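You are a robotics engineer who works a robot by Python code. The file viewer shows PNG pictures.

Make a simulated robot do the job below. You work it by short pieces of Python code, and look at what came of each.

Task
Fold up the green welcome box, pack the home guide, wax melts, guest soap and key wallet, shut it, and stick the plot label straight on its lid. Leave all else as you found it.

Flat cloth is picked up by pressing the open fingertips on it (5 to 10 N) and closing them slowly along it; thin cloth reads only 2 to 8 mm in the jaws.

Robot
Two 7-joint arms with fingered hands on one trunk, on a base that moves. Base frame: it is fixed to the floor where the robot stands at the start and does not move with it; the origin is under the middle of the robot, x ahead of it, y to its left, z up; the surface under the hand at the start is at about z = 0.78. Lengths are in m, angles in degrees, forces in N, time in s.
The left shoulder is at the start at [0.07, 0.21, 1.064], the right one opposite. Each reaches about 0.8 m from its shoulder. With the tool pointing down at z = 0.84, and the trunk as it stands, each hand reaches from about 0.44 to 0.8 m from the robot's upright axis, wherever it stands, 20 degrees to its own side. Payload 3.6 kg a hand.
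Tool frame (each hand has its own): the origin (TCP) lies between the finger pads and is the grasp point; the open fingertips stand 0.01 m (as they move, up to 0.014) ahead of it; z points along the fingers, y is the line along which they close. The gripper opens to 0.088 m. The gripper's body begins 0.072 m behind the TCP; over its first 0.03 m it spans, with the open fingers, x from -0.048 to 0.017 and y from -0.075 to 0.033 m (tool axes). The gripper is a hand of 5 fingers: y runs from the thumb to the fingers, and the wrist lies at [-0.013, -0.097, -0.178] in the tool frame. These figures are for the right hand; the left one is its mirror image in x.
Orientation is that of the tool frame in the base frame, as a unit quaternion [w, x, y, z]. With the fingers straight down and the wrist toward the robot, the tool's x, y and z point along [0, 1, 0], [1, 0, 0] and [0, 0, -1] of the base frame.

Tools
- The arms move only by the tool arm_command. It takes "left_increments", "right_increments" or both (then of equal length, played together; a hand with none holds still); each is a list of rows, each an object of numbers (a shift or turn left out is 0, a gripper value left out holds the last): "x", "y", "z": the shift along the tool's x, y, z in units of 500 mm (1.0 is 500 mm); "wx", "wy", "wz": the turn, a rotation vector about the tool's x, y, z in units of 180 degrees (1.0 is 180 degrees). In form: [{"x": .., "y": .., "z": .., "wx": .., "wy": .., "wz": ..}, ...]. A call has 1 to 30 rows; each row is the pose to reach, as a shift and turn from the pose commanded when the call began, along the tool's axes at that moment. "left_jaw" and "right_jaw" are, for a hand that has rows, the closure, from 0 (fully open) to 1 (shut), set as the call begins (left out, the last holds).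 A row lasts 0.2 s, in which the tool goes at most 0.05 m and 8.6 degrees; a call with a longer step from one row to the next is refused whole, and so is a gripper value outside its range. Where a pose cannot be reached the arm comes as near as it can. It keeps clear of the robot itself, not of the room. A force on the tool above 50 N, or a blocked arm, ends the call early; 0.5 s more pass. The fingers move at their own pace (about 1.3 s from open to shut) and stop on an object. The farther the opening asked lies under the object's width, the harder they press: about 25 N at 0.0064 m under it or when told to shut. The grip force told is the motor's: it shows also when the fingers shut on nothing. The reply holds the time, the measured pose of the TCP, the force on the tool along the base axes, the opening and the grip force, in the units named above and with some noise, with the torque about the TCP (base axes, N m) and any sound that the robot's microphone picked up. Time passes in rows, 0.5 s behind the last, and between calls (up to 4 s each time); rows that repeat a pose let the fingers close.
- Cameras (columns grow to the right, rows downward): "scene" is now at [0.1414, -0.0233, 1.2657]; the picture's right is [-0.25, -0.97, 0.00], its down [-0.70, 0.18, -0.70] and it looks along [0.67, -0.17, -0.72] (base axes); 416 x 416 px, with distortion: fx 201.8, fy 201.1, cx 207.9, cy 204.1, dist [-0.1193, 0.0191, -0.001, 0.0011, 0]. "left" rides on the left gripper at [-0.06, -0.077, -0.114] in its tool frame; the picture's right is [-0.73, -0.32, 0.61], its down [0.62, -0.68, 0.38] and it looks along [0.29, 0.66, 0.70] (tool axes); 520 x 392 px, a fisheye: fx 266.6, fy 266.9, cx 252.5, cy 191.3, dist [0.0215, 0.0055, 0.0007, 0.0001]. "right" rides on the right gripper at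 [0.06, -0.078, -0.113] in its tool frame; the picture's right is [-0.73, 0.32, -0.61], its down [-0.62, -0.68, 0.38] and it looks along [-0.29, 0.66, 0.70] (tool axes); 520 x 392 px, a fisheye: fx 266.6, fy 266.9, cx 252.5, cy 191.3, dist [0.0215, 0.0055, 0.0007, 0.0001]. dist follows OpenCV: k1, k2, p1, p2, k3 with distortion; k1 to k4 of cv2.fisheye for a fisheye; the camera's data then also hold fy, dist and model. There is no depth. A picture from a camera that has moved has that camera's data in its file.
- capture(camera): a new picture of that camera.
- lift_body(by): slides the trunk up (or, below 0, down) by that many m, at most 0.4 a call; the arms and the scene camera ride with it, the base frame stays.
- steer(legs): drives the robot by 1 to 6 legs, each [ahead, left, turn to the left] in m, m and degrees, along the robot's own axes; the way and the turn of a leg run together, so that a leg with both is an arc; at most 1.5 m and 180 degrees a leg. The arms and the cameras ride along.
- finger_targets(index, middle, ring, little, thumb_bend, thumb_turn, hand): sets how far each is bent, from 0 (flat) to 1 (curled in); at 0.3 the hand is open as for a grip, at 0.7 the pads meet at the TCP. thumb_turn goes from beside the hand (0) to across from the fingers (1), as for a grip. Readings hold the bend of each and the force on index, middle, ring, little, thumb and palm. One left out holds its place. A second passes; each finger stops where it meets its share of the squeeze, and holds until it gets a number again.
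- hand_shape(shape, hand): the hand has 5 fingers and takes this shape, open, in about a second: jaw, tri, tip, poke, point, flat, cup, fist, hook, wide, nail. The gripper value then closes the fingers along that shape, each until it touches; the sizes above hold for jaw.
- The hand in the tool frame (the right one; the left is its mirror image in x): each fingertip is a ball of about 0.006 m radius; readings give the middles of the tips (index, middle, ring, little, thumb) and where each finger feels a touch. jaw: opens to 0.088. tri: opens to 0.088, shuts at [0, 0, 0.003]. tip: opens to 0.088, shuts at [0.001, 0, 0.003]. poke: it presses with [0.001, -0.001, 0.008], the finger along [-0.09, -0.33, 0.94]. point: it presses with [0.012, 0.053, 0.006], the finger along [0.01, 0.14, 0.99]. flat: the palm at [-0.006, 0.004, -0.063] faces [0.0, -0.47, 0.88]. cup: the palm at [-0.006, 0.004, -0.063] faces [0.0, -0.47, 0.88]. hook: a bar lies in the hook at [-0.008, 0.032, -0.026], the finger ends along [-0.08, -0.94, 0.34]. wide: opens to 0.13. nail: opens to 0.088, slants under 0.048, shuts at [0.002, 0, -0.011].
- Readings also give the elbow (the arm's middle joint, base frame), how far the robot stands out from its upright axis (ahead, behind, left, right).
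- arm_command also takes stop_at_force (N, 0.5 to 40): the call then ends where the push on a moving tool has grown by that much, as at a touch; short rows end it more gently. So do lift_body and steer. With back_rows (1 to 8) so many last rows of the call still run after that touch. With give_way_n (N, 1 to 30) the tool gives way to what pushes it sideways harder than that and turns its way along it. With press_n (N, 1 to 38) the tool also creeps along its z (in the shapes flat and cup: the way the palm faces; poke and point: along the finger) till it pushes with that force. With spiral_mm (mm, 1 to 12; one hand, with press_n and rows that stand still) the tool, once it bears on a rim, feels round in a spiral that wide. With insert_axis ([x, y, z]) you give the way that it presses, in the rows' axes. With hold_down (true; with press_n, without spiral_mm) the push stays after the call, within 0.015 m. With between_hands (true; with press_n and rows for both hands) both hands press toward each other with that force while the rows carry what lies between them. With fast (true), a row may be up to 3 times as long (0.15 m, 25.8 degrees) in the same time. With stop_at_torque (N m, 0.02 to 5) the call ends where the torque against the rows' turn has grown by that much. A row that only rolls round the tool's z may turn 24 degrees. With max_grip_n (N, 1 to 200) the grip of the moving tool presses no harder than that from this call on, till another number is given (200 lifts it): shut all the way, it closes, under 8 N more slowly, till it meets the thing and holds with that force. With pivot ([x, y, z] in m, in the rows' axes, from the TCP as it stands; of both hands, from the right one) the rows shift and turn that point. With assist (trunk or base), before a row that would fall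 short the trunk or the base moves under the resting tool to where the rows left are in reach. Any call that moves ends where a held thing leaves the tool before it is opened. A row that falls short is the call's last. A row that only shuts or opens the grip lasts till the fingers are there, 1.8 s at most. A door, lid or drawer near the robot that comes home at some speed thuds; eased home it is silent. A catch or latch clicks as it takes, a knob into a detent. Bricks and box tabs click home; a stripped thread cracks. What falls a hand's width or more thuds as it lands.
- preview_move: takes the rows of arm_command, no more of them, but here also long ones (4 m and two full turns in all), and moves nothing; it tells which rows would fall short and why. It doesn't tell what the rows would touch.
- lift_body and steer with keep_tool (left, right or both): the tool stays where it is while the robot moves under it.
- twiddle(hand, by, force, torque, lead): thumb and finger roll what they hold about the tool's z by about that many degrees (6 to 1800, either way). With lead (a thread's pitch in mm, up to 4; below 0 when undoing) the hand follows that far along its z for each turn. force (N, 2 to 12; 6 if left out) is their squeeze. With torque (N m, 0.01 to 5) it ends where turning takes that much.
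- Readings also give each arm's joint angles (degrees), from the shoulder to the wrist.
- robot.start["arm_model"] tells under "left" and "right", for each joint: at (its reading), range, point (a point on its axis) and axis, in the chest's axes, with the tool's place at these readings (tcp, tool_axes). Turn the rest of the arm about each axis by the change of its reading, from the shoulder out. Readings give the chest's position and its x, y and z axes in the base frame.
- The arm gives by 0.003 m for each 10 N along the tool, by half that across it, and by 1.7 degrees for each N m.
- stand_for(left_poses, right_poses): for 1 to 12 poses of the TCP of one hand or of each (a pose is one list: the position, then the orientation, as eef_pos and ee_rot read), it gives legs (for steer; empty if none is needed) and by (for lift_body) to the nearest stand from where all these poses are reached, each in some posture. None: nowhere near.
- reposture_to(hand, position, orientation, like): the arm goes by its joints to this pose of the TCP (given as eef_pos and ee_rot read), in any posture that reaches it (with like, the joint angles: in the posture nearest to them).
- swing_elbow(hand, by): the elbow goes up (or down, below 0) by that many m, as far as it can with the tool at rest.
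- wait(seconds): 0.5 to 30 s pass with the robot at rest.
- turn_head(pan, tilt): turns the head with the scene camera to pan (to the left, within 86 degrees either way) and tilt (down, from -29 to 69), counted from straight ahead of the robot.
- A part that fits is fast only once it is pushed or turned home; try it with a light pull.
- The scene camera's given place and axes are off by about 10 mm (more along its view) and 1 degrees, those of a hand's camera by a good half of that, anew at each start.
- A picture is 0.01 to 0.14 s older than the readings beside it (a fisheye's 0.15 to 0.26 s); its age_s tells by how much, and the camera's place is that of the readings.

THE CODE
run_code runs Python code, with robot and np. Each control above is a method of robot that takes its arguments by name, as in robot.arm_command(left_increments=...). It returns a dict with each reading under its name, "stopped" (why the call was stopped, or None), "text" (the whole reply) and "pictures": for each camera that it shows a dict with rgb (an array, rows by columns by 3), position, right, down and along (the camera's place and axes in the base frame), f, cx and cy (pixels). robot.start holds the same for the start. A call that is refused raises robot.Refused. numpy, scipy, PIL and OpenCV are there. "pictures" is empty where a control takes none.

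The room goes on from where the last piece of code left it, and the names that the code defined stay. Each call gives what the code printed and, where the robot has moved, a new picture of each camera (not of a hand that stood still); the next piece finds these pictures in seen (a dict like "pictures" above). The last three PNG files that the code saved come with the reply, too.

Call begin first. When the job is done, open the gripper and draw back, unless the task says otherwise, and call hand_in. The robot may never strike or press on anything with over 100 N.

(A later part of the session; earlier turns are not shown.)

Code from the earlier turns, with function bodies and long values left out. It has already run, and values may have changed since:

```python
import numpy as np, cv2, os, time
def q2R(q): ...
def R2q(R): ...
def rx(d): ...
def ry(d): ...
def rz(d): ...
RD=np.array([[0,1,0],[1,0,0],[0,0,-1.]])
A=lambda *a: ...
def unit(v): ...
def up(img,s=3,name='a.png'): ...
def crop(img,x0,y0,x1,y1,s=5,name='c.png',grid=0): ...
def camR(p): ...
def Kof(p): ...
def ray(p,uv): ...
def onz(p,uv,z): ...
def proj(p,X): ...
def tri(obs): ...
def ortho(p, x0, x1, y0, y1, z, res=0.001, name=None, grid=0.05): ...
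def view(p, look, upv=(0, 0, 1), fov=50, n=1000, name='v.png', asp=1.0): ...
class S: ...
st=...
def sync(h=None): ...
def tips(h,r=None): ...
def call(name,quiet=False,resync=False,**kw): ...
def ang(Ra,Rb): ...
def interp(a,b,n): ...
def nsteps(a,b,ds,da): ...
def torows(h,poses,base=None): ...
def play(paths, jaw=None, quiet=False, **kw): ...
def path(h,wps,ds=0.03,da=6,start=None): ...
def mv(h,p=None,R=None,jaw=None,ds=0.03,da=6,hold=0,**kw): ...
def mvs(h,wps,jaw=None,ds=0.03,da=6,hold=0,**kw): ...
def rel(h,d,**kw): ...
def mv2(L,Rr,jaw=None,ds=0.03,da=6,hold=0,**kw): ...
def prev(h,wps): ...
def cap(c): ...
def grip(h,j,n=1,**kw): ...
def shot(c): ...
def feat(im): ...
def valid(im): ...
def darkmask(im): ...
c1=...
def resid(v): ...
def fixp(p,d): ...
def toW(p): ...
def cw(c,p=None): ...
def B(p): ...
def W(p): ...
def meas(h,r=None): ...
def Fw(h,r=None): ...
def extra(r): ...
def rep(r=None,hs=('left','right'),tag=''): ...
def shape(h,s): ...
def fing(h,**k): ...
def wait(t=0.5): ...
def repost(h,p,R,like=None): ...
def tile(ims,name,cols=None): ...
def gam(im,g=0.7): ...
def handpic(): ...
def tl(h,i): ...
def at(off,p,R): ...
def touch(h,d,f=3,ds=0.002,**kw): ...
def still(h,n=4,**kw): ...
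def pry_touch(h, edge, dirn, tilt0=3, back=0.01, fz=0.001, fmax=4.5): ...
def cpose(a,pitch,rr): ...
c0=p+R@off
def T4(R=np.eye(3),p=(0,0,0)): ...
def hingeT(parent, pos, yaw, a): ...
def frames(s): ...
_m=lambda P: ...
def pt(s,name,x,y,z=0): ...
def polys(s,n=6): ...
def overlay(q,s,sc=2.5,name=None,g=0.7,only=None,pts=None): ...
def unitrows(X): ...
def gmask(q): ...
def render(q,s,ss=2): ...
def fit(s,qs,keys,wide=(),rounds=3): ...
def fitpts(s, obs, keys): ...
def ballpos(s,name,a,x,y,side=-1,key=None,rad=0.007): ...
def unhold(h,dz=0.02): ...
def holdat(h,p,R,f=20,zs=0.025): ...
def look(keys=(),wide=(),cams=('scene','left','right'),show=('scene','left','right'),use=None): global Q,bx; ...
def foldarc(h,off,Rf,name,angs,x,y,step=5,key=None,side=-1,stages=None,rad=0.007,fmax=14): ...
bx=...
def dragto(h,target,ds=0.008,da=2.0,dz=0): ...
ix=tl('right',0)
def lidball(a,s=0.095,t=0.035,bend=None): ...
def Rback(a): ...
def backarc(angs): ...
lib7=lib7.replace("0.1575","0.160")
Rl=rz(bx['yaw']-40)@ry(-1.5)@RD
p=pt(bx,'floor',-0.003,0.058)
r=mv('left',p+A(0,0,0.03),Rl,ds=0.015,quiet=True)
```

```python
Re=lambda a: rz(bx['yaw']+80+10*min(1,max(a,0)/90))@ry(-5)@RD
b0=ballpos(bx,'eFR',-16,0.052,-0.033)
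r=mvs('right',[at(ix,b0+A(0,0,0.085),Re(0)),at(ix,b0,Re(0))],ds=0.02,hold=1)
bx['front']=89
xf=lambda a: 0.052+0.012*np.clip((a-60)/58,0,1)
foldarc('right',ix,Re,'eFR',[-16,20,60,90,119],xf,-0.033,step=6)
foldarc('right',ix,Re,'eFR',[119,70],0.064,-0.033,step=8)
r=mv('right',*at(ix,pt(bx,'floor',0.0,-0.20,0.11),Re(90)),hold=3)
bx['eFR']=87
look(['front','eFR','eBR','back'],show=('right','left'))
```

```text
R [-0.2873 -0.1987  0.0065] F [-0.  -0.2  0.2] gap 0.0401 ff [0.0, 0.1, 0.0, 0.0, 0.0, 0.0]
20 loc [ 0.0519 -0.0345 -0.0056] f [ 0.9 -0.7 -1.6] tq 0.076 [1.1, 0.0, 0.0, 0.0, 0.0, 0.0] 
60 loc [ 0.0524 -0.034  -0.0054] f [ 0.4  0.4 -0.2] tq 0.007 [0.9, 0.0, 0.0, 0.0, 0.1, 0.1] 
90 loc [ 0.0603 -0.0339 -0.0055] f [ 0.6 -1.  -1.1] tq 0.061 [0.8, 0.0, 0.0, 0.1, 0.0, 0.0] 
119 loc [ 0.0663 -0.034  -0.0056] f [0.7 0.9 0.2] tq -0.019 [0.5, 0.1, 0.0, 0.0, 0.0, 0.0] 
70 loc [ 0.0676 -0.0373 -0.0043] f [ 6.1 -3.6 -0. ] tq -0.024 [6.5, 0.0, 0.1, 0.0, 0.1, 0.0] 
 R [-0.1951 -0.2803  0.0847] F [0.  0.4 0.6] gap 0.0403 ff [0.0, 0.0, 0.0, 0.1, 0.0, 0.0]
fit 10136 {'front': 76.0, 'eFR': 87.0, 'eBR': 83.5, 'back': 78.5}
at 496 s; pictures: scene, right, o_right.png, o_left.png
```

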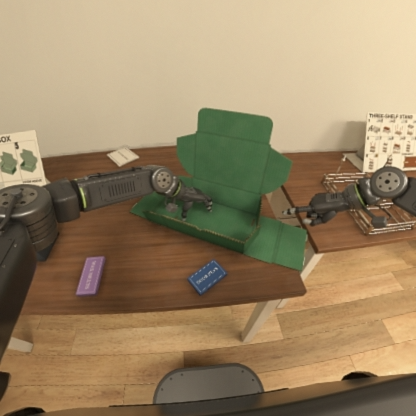

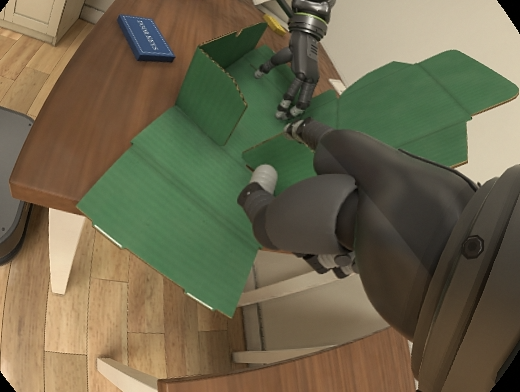

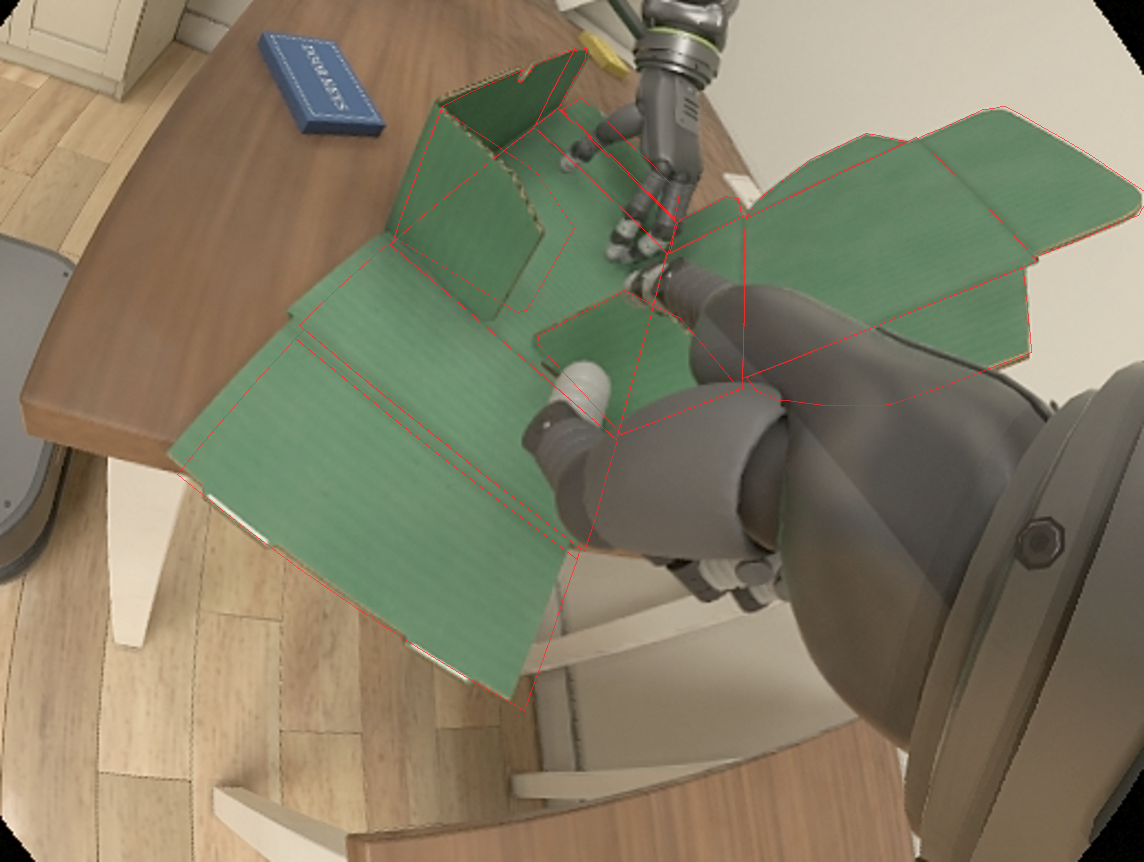

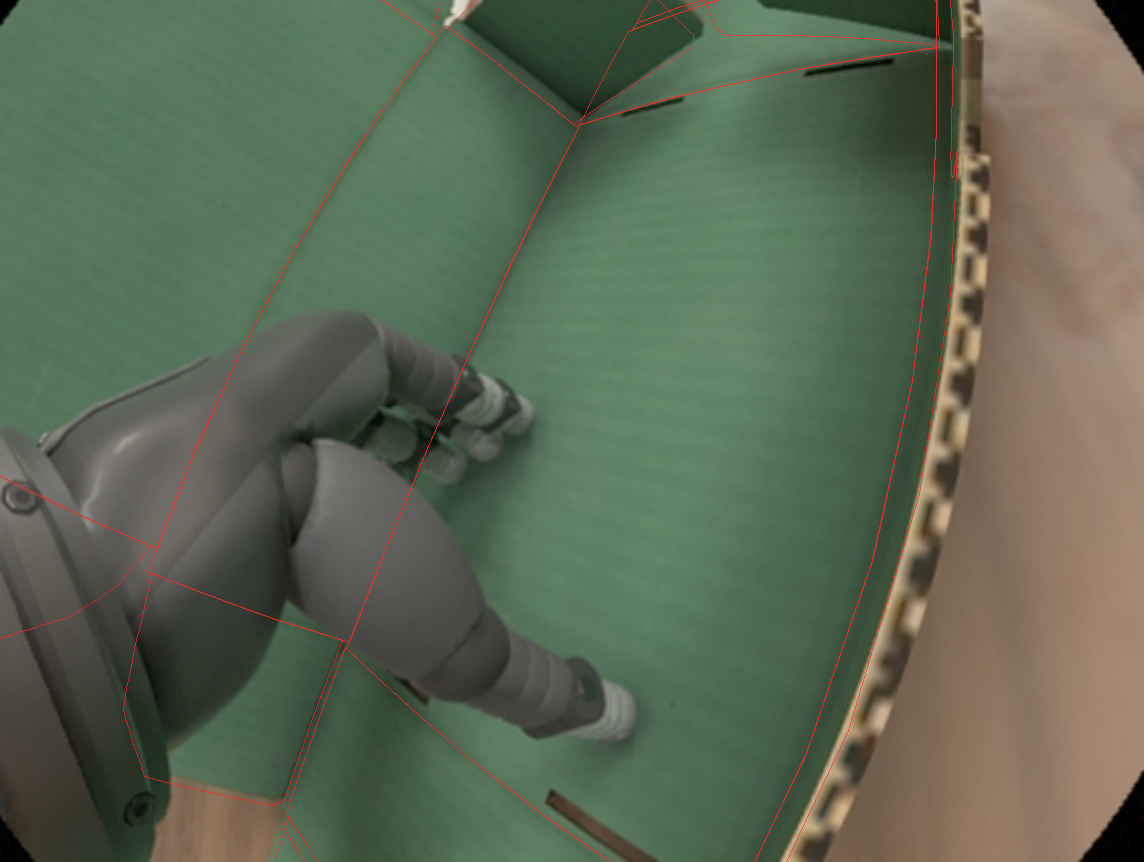

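```python
look(['u','v','yaw','front','back'],show=())
q=Q['right']; k=2.2
bx=fitpts(bx,[(q,'eFR',0.0785,-0.059,(543/k,232/k)),(q,'eFR',0.0785,-0.007,(497/k,316/k)),(q,'eFR',0,-0.077,(440/k,103/k)),(q,'eBR',0.0785,0.007,(534/k,336/k))],['eFR','eBR'])
overlay(q,bx,2.2,name='a.png');
```

```text
fit 7789 {'u': -0.0752, 'v': -0.0275, 'yaw': -29.2, 'front': 76.0, 'back': 78.5}
{'eFR': 70.3631, 'eBR': 79.3546} res [ 0.8  0.7  0.3  1.9 -0.9 -0.6 -1.7 -0.5]
at 496 s; pictures: a.png
```

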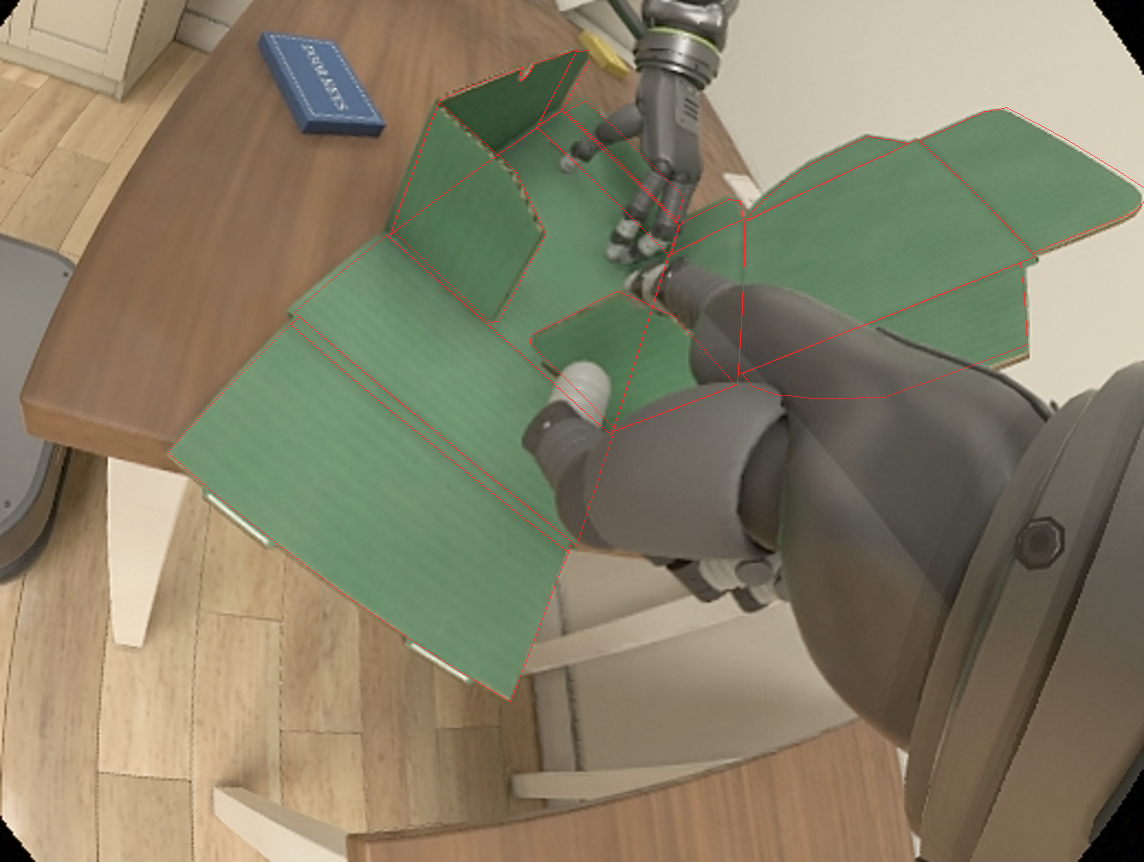

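```python
lib7=lib7.replace("(0.060,-0.110),(0.075,-0.098),(0.075,0.098),(0.060,0.110)","(0.058,-0.110),(0.072,-0.098),(0.072,0.098),(0.058,0.110)"); open('lib7.py','w').write(lib7); exec(lib7)
R90=rz(bx['yaw']+90)@ry(-5)@RD
b0=ballpos(bx,'eFR',55,0.048,-0.028)
r=mvs('right',[at(ix,b0+A(0,0,0.07)+rz(bx['yaw'])@A(0,-0.01,0),R90),at(ix,b0,R90)],ds=0.02,hold=1,quiet=True)
foldarc('right',ix,R90,'eFR',[55,90,122],0.048,-0.028,step=6)
foldarc('right',ix,R90,'eFR',[122,65],0.048,-0.028,step=8)
b1=ballpos(bx,'eBR',60,0.048,0.028)
r=mv('right',*at(ix,b1,R90),ds=0.02,hold=1,quiet=True)
foldarc('right',ix,R90,'eBR',[60,90,122],0.048,0.028,step=6)
foldarc('right',ix,R90,'eBR',[122,65],0.048,0.028,step=8)
r=mv('right',*at(ix,pt(bx,'floor',0.02,-0.20,0.14),R90),hold=3)
bx['eFR']=88; bx['eBR']=88
look(['front','back','u','v','yaw'],show=('right',))
```

```text
90 loc [ 0.0502 -0.0287 -0.0066] f [-0.1 -0.4 -1. ] tq 0.05 [0.4, 0.0, 0.0, 0.0, 0.1, 0.1] 
122 loc [ 0.0497 -0.028  -0.0067] f [-0.   0.7 -1.4] tq 0.072 [0.9, 0.1, 0.1, 0.0, 0.0, 0.0] 
65 loc [ 0.048  -0.0288 -0.0053] f [ 0.3 -0.5 -0.4] tq 0.016 [0.1, 0.0, 0.1, 0.1, 0.0, 0.0] 
90 loc [ 0.0465  0.0287 -0.0051] f [ 0.4  0.7 -1.3] tq 0.06 [0.2, 0.0, 0.0, 0.0, 0.0, 0.0] 
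122 loc [ 0.0484  0.0287 -0.0083] f [ 0.8  0.1 -1.3] tq 0.057 [1.0, 0.0, 0.1, 0.1, 0.1, 0.0] 
65 loc [ 0.0468  0.0296 -0.0049] f [-0.7  0.  -0. ] tq 0.004 [0.0, 0.0, 0.1, 0.0, 0.0, 0.1] 
 R [-0.1844 -0.2845  0.114 ] F [-0.3  0.2 -0.1] gap 0.04 ff [0.1, 0.0, 0.1, 0.0, 0.0, 0.0]
fit 8175 {'front': 77.2, 'back': 79.0, 'u': -0.0735, 'v': -0.0288, 'yaw': -29.5}
at 513 s; pictures: scene, right, o_right.png
```

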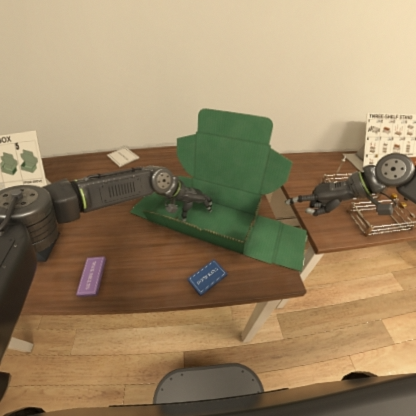

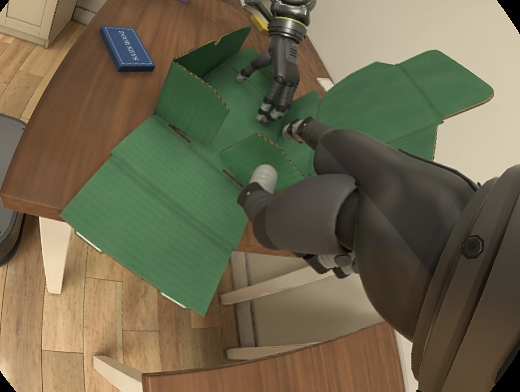

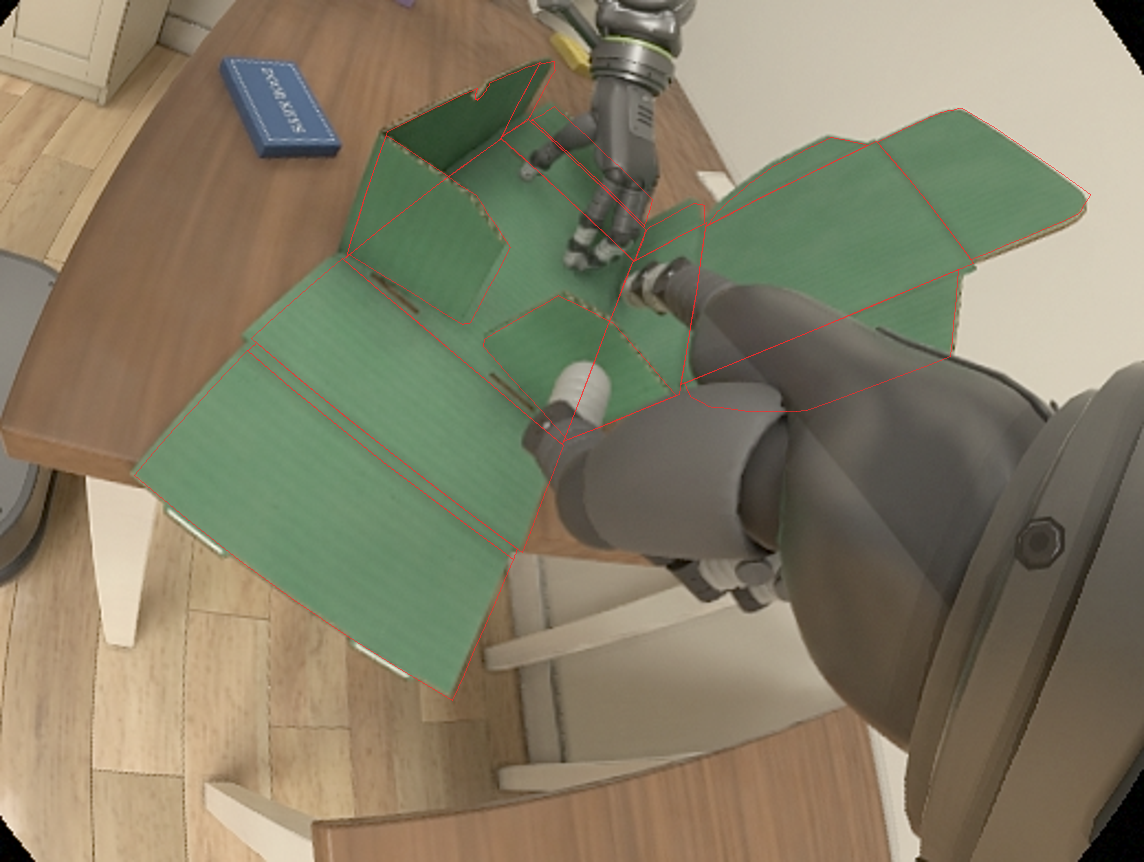

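```python
Rf=rz(bx['yaw']+72)@ry(0)@RD
b0=ballpos(bx,'front',62,0.058,0.10)
print(prev('right',[at(ix,b0+A(0,0,0.07),Rf),at(ix,b0,Rf),at(ix,ballpos(bx,'front',93,0.058,0.10),Rf)]))
r=mvs('right',[at(ix,pt(bx,'floor',-0.10,-0.15,0.13),Rf),at(ix,b0+A(0,0,0.05),Rf),at(ix,b0,Rf)],ds=0.02,hold=1,quiet=True)
foldarc('right',ix,Rf,'front',[62,85,94],0.058,0.10,step=4)
foldarc('right',ix,Rf,'front',[94,72],0.058,0.10,step=6)
Rb=rz(bx['yaw']+100)@ry(-5)@RD
b1=ballpos(bx,'back',62,0.055,-0.10)
print(prev('right',[at(ix,b1,Rb)]))
r=mvs('right',[at(ix,pt(bx,'floor',-0.10,-0.17,0.06),Rf),at(ix,pt(bx,'floor',0.0,-0.18,0.055),R90),at(ix,pt(bx,'floor',0.12,-0.17,0.052),Rb),at(ix,b1,Rb)],ds=0.02,hold=1,quiet=True)
foldarc('right',ix,Rb,'back',[62,80,87],0.055,-0.10,step=3)
foldarc('right',ix,Rb,'back',[87,68],0.055,-0.10,step=6)
r=mvs('right',[at(ix,pt(bx,'floor',0.11,-0.22,0.055),R90),at(ix,pt(bx,'floor',0.02,-0.21,0.09),R90),at(ix,pt(bx,'floor',0.02,-0.20,0.14),R90)],hold=3)
bx.update(front=88,back=86)
look(['front','back','lid','u','v','yaw'],show=('right',))
```

```text
every row is in reach
   !! off right [-0.0078 -0.0513  0.0826] 0.3
 R [-0.2828 -0.1737  0.1109] F [-0.9 -0.4 -0.3] gap 0.04 ff [0.0, 0.0, 0.0, 0.0, 0.0, 0.1]
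   >> right hand out of reach, approached as far as the arm can: row 9 (row 9: joint 4 at its end (1 is at the shoulder); short by 0.016 m and 0.0 degrees)
85 loc [ 0.0583  0.1006 -0.0082] f [ 0.6  0.8 -0.6] tq 0.029 [0.5, 0.0, 0.1, 0.0, 0.0, 0.0] 
94 loc [ 0.0583  0.0982 -0.0118] f [ 1.8 -0.4 -4.7] tq 0.252 [3.9, 0.0, 0.0, 0.1, 0.0, 0.0] 
72 loc [ 0.0587  0.0984 -0.0082] f [ 0.4  0.3 -0.2] tq 0.009 [0.1, 0.0, 0.0, 0.0, 0.0, 0.1] 
every row is in reach
80 loc [ 0.0556 -0.0984 -0.007 ] f [ 0.5  0.5 -0.9] tq 0.047 [0.3, 0.0, 0.0, 0.0, 0.0, 0.0] 
87 loc [ 0.0554 -0.1    -0.0069] f [ 0.6 -1.2  0.4] tq -0.024 [0.0, 0.1, 0.0, 0.0, 0.0, 0.1] 
68 loc [ 0.0542 -0.0988 -0.005 ] f [ 0.2  0.2 -0.1] tq 0.002 [0.0, 0.1, 0.0, 0.0, 0.0, 0.1] 
 R [-0.1838 -0.2867  0.1145] F [ 0.1 -0.   0.2] gap 0.0412 ff [0.1, 0.0, 0.0, 0.0, 0.0, 0.1]
fit 11583 {'front': 89.8, 'back': 88.5, 'lid': 1.5, 'u': -0.0767, 'v': -0.0285, 'yaw': -27.5}
at 534 s; pictures: scene, o_right.png
```

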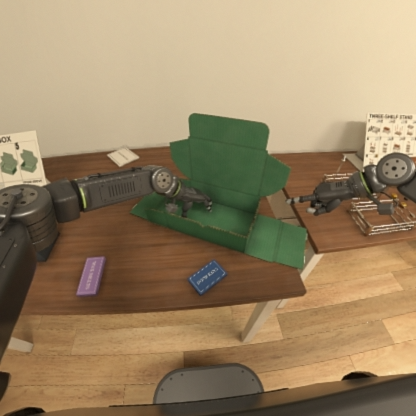

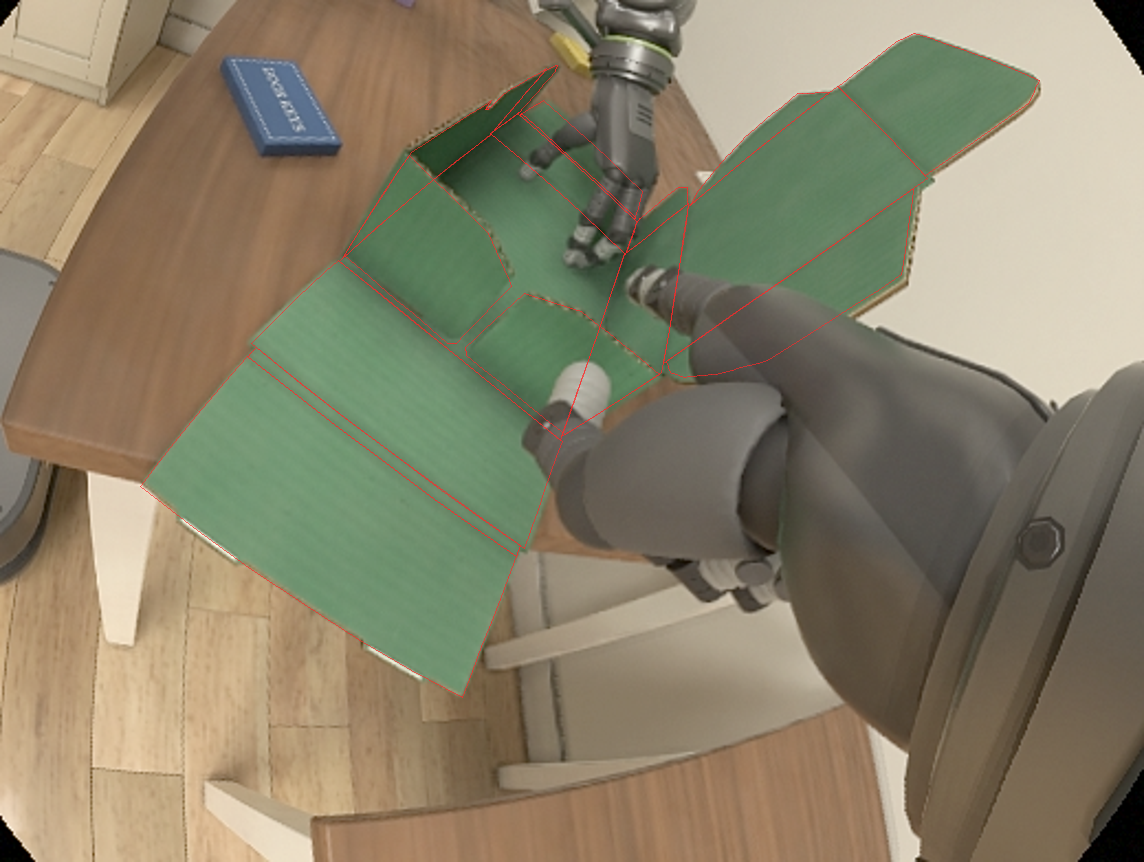

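```python
lib9=r'''
class Halt(Exception): pass
_play0=play if play.__name__=='play' else _play0
def play_s(paths,jaw=None,quiet=False,lax=False,**kw):
    r=_play0(paths,jaw=jaw,quiet=quiet or ('stop_at_force' in kw),**kw)
    unreach='out of reach' in r['text']
    if not lax and (unreach and not st.ok or (r['stopped'] and 'stop_at_force' not in kw) or (not st.ok and 'stop_at_force' not in kw)): raise Halt('move did not go as planned')
    return r
play=play_s
def unhold(h,dz=0.04):
    for i in range(3):
        sync(h); z0=st.cmd[h][0][2]
        if i==0: zt=z0+dz
        r=mv(h,st.cmd[h][0]*[1,1,0]+[0,0,zt],ds=0.01,quiet=True,lax=True,hold=1)
        if abs(meas(h)[0][2]-zt)<0.003: break
    sync(h)
'''
open('lib9.py','w').write(lib9); exec(lib9)
q=Q['right']
bx=fitpts(bx,[(q,'eFR',0.0785,-0.059,(513/k,275/k)),(q,'eBR',0.0785,0.059,(527/k,294/k))],['eFR','eBR'])
Rd=rz(bx['yaw']+75)@ry(-15)@RD
c0=pt(bx,'dR',0.055,0.10,0.022); c1=pt(bx,'dR',0.055,0.10,0.006-0.017)
r=mvs('right',[at(ix,c0,Rd)],ds=0.02,quiet=True)
r=mvs('right',[at(ix,c1,Rd)],ds=0.005,hold=1)
r=mvs('right',[at(ix,c0,Rd),at(ix,pt(bx,'floor',0.02,-0.20,0.14),R90)],ds=0.02,hold=3)
look(['back','lid','dR'],show=('right',))
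```

```text
Traceback (most recent call last):
  File "code57", line 21, in <module>
    bx=fitpts(bx,[(q,'eFR',0.0785,-0.059,(513/k,275/k)),(q,'eBR',0.0785,0.059,(527/k,294/k))],['eFR','eBR'])
                                          ~~~^~
TypeError: unsupported operand type(s) for /: 'int' and 'str'
at 534 s; pictures: none, as the robot has not moved
```

```python
def px(x,y): return (x/2.2,y/2.2)
bx=fitpts(bx,[(q,'eFR',0.0785,-0.059,px(513,275)),(q,'eBR',0.0785,0.059,px(527,294))],['eFR','eBR'])
Rd=rz(bx['yaw']+75)@ry(-15)@RD
c0=pt(bx,'dR',0.055,0.10,0.022); c1=pt(bx,'dR',0.055,0.10,0.006-0.017)
r=mvs('right',[at(ix,c0,Rd)],ds=0.02,quiet=True)
r=mvs('right',[at(ix,c1,Rd)],ds=0.005,hold=1)
r=mvs('right',[at(ix,c0,Rd),at(ix,pt(bx,'floor',0.02,-0.20,0.14),R90)],ds=0.02,hold=3)
look(['back','lid','dR'],show=('right',))
```

```text
{'eFR': 94.6395, 'eBR': 88.1106} res [ 1.3  0.6 -1.6 -0.8]
 R [-0.1206 -0.2788  0.1391] F [ 0.3 -0.4  0.3] gap 0.0412 ff [0.2, 0.1, 0.0, 0.0, 0.1, 0.0]
 R [-0.1803 -0.2893  0.1136] F [-0.1 -0.2 -0.2] gap 0.0412 ff [0.0, 0.1, 0.0, 0.1, 0.1, 0.0]
fit 11882 {'back': 86.5, 'lid': -3.0, 'dR': 4.0}
at 539 s; pictures: scene, right, o_right.png
```

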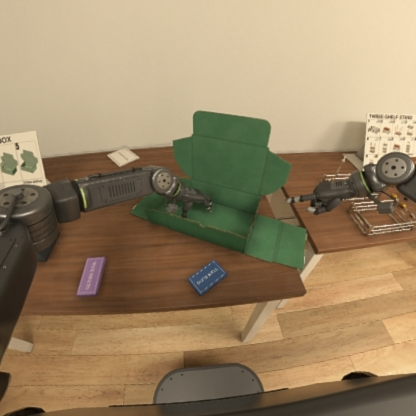

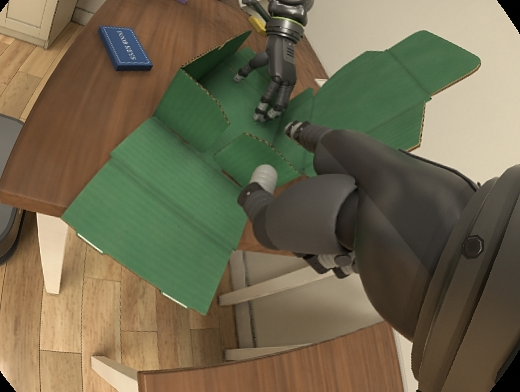

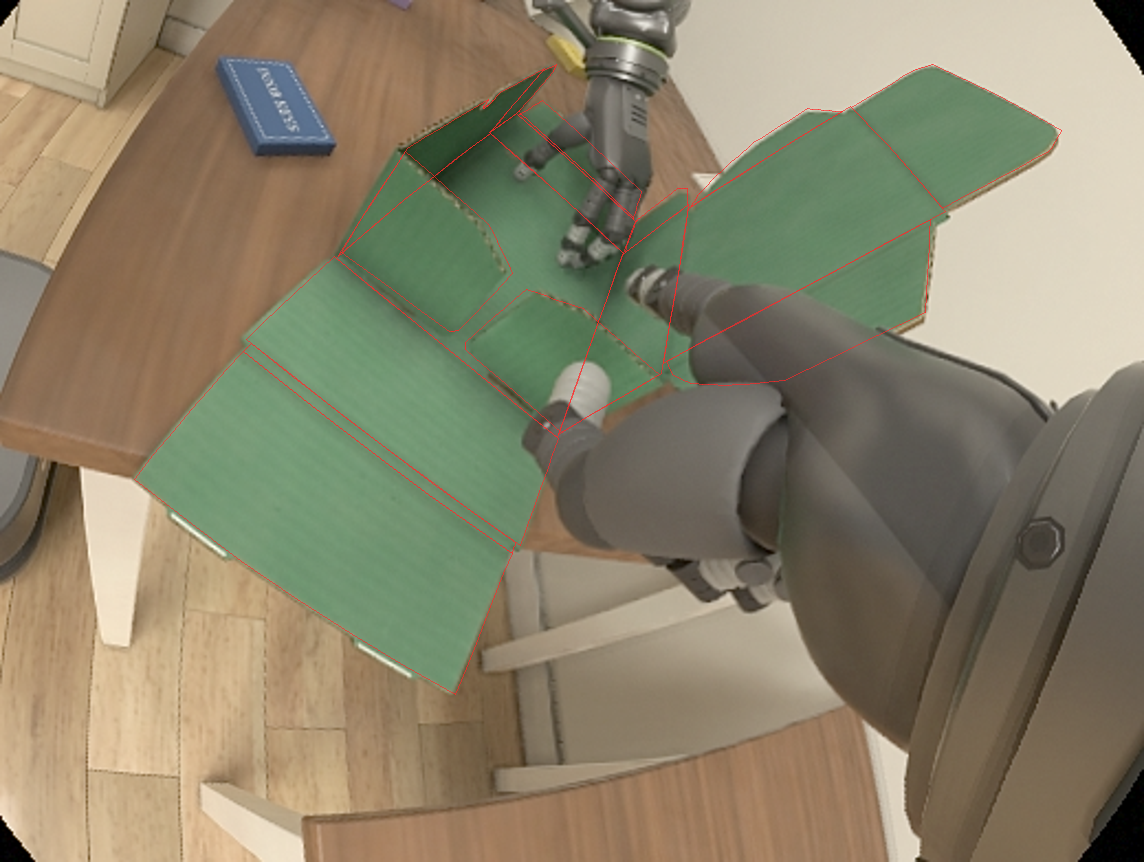

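```python
Rs=rz(bx['yaw']+90)@ry(-20)@RD
def sideball(k,a,phi,t=0.058,y=0.0,rad=0.007): return pt({**bx,'s'+k:a,'i'+k:phi},'i'+k,t,y,-rad)
s0=pt(bx,'floor',0,-0.315); s1=pt(bx,'floor',0,-0.2685)
print(s1,prev('right',[at(ix,s0*[1,1,0]+[0,0,-0.018],Rs)]+[at(ix,sideball('R',a,20),Rs) for a in (10,45,90)]))
r=mvs('right',[at(ix,s0*[1,1,0]+[0,0,0.08],Rs),at(ix,s0*[1,1,0]+[0,0,-0.018],Rs)],ds=0.02,quiet=True)
r=mv('right',*at(ix,s1*[1,1,0]+[0,0,-0.018],Rs),ds=0.01,hold=1)
a0=0
for a in (15,40,65,88):
    ps=path('right',[at(ix,sideball('R',t,22*min(1,t/20)),Rs) for t in np.linspace(a0,a,8)[1:]],ds=0.015); a0=a
    r=play({'right':ps+[ps[-1]]*2},quiet=True)
    print(a,(rz(-bx['yaw'])@Fw('right')).round(1),r['right_finger forces'],Fw('left').round(1),extra(r))
bx.update(sR=88,iR=22)
look(['sR','iR'],show=('scene','left','right'))
```

```text
[-0.2007 -0.2667  0.001 ] every row is in reach
 R [-0.2239 -0.3314 -0.065 ] F [-0.2  0.8  0.7] gap 0.0412 ff [0.0, 0.1, 0.0, 0.0, 0.1, 0.1]
15 [ 1.  -0.  -1.7] [1.0, 0.1, 0.1, 0.0, 0.1, 0.0] [ 0.2  2.1 21.9] 
40 [-0.8 -1.1 -0.6] [1.1, 0.0, 0.0, 0.1, 0.1, 0.1] [ 1.1  1.9 20.8] 
65 [ 0.4 -1.1  0.1] [1.0, 0.1, 0.0, 0.1, 0.0, 0.1] [ 1.1  2.3 20.2] 
88 [-0.5  0.4  0.4] [0.8, 0.0, 0.0, 0.1, 0.1, 0.0] [ 0.2  1.5 21.1] 
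fit 18052 {'sR': 85.8, 'iR': 23.2}
at 554 s; pictures: scene, right, o_scene.png, o_left.png, o_right.png
```

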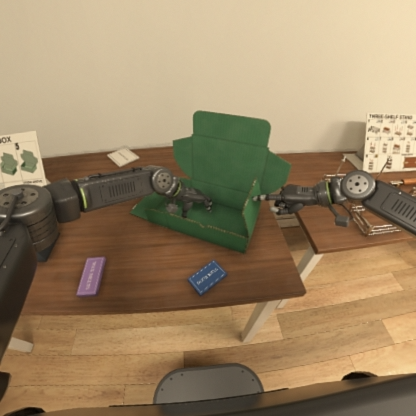

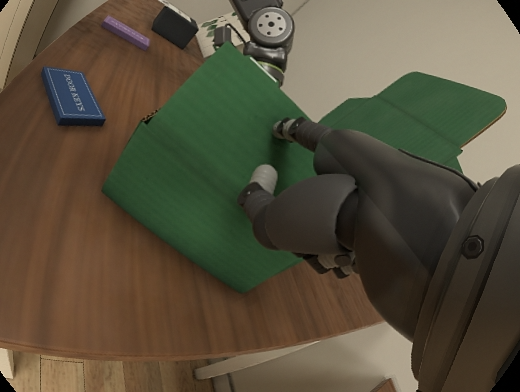

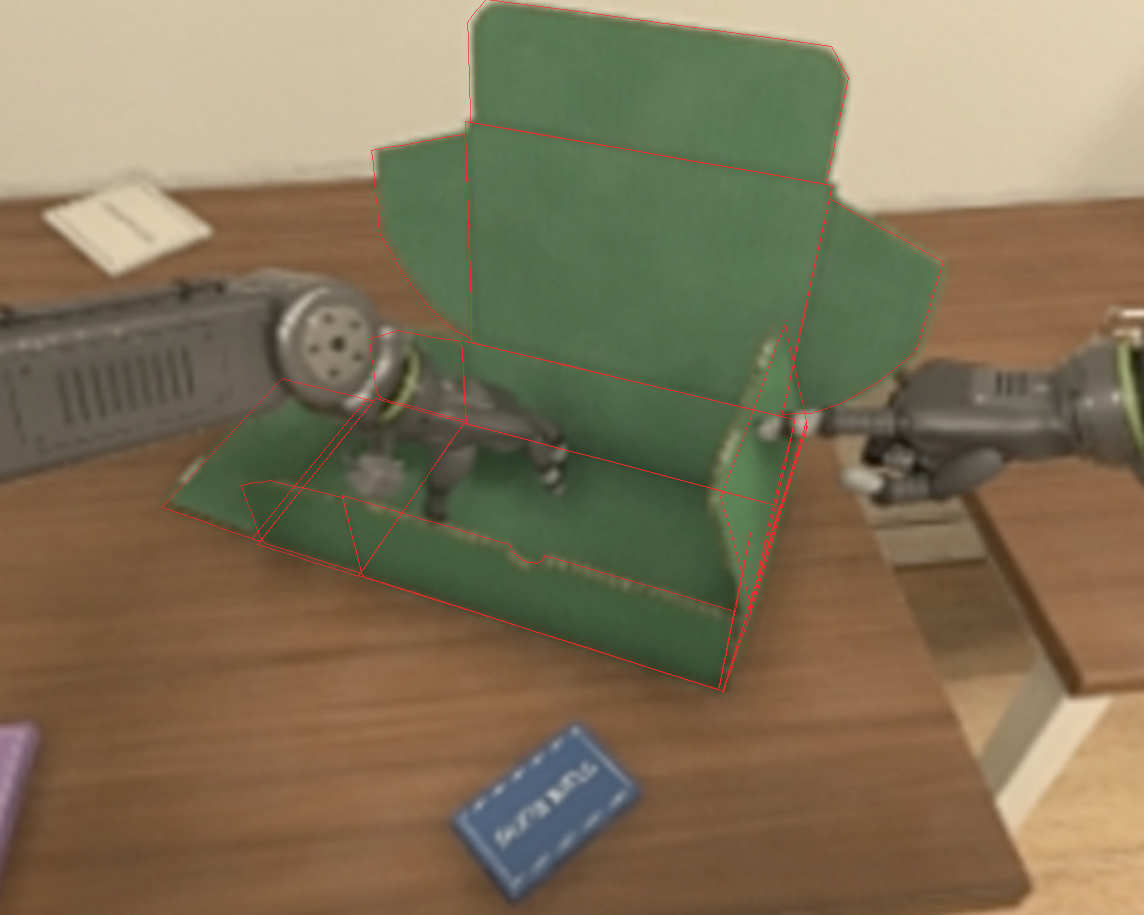

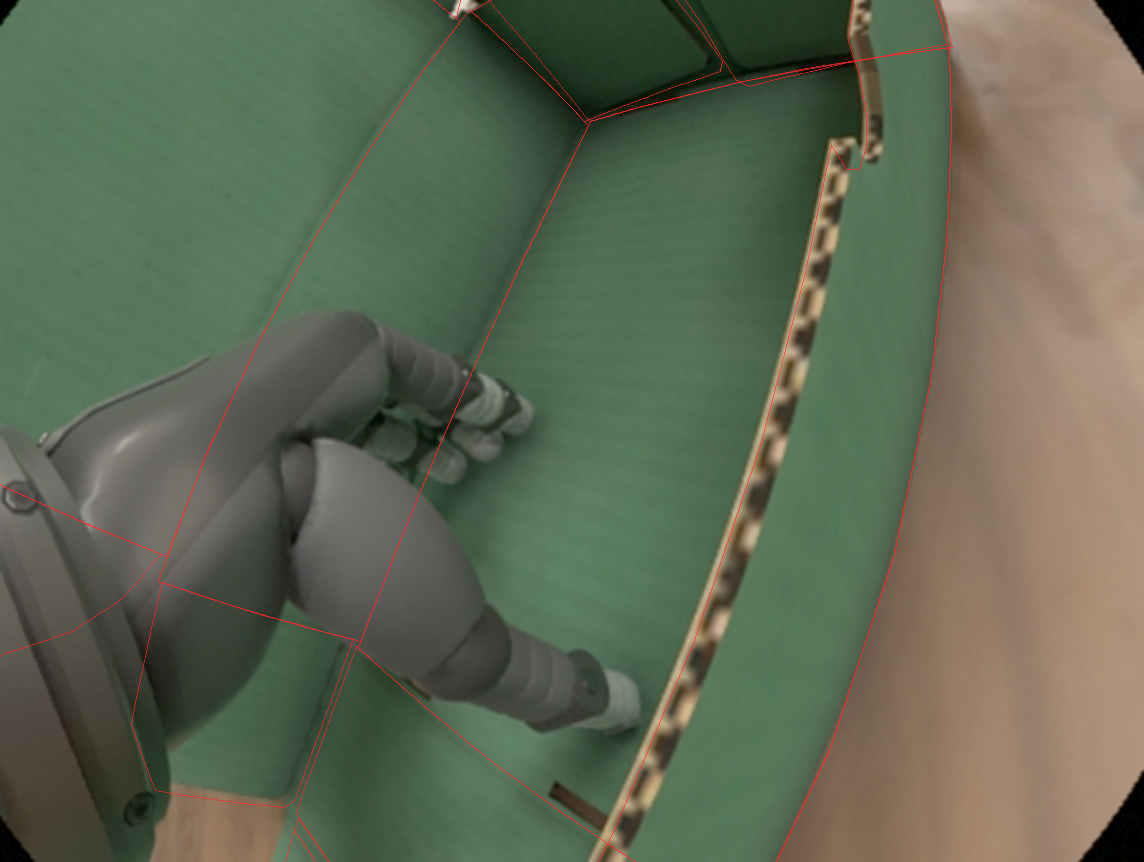

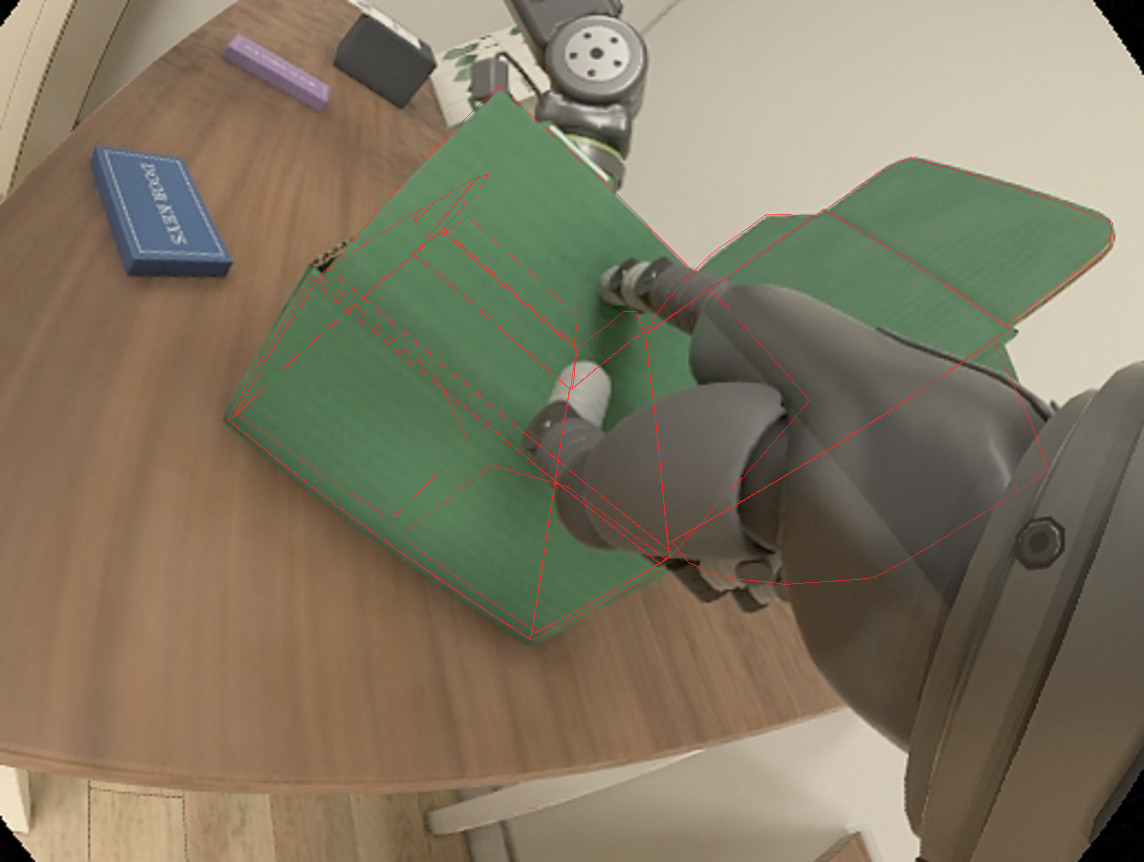

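```python
def Rs_(phi): return rz(bx['yaw']+90)@ry(-20+35*np.clip((phi-22)/65,0,1))@RD
a0=22
for ph in (45,65,88):
    ps=path('right',[at(ix,sideball('R',90,t),Rs_(t)) for t in np.linspace(a0,ph,6)[1:]],ds=0.015); a0=ph
    r=play({'right':ps+[ps[-1]]*2},quiet=True)
    print(ph,(rz(-bx['yaw'])@Fw('right')).round(1),r['right_finger forces'],Fw('left').round(1),extra(r))
bx.update(sR=90,iR=86)
look(show=('right',)); os.rename('o_right.png','a.png')
ps=[at(ix,sideball('R',a,ph),Rs_(ph)) for a,ph in [(88,70),(82,55),(72,45),(58,38),(48,30)]]
r=mvs('right',ps,ds=0.015)
r=mv('right',*at(ix,pt(bx,'floor',0.02,-0.23,0.17),Rs_(30)),hold=3)
bx.update(sR=60,iR=40)
look(['sR','iR'],wide=['iR'],show=('right','scene'))
```

```text
45 [ 0.2 -1.6  0.4] [1.3, 0.0, 0.1, 0.1, 0.0, 0.0] [-0.8  3.8 19. ] 
65 [ 0.2 -0.4  1.8] [2.0, 0.0, 0.0, 0.0, 0.1, 0.1] [ 0.9  1.1 19.6] 
88 [-0.6  0.2  0.6] [1.2, 0.1, 0.0, 0.0, 0.0, 0.0] [ 1.1  0.7 20.4] 
 R [-0.1939 -0.2734  0.0788] F [-1.4 -0.3 -0.6] gap 0.0403 ff [0.0, 0.0, 0.0, 0.0, 0.1, 0.0]
 R [-0.1894 -0.3101  0.1291] F [ 0.7 -0.5 -0.7] gap 0.0403 ff [0.1, 0.1, 0.0, 0.1, 0.0, 0.1]
fit 11212 {'sR': 67.0, 'iR': 44.0}
at 566 s; pictures: scene, right, a.png, o_right.png, o_scene.png
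```

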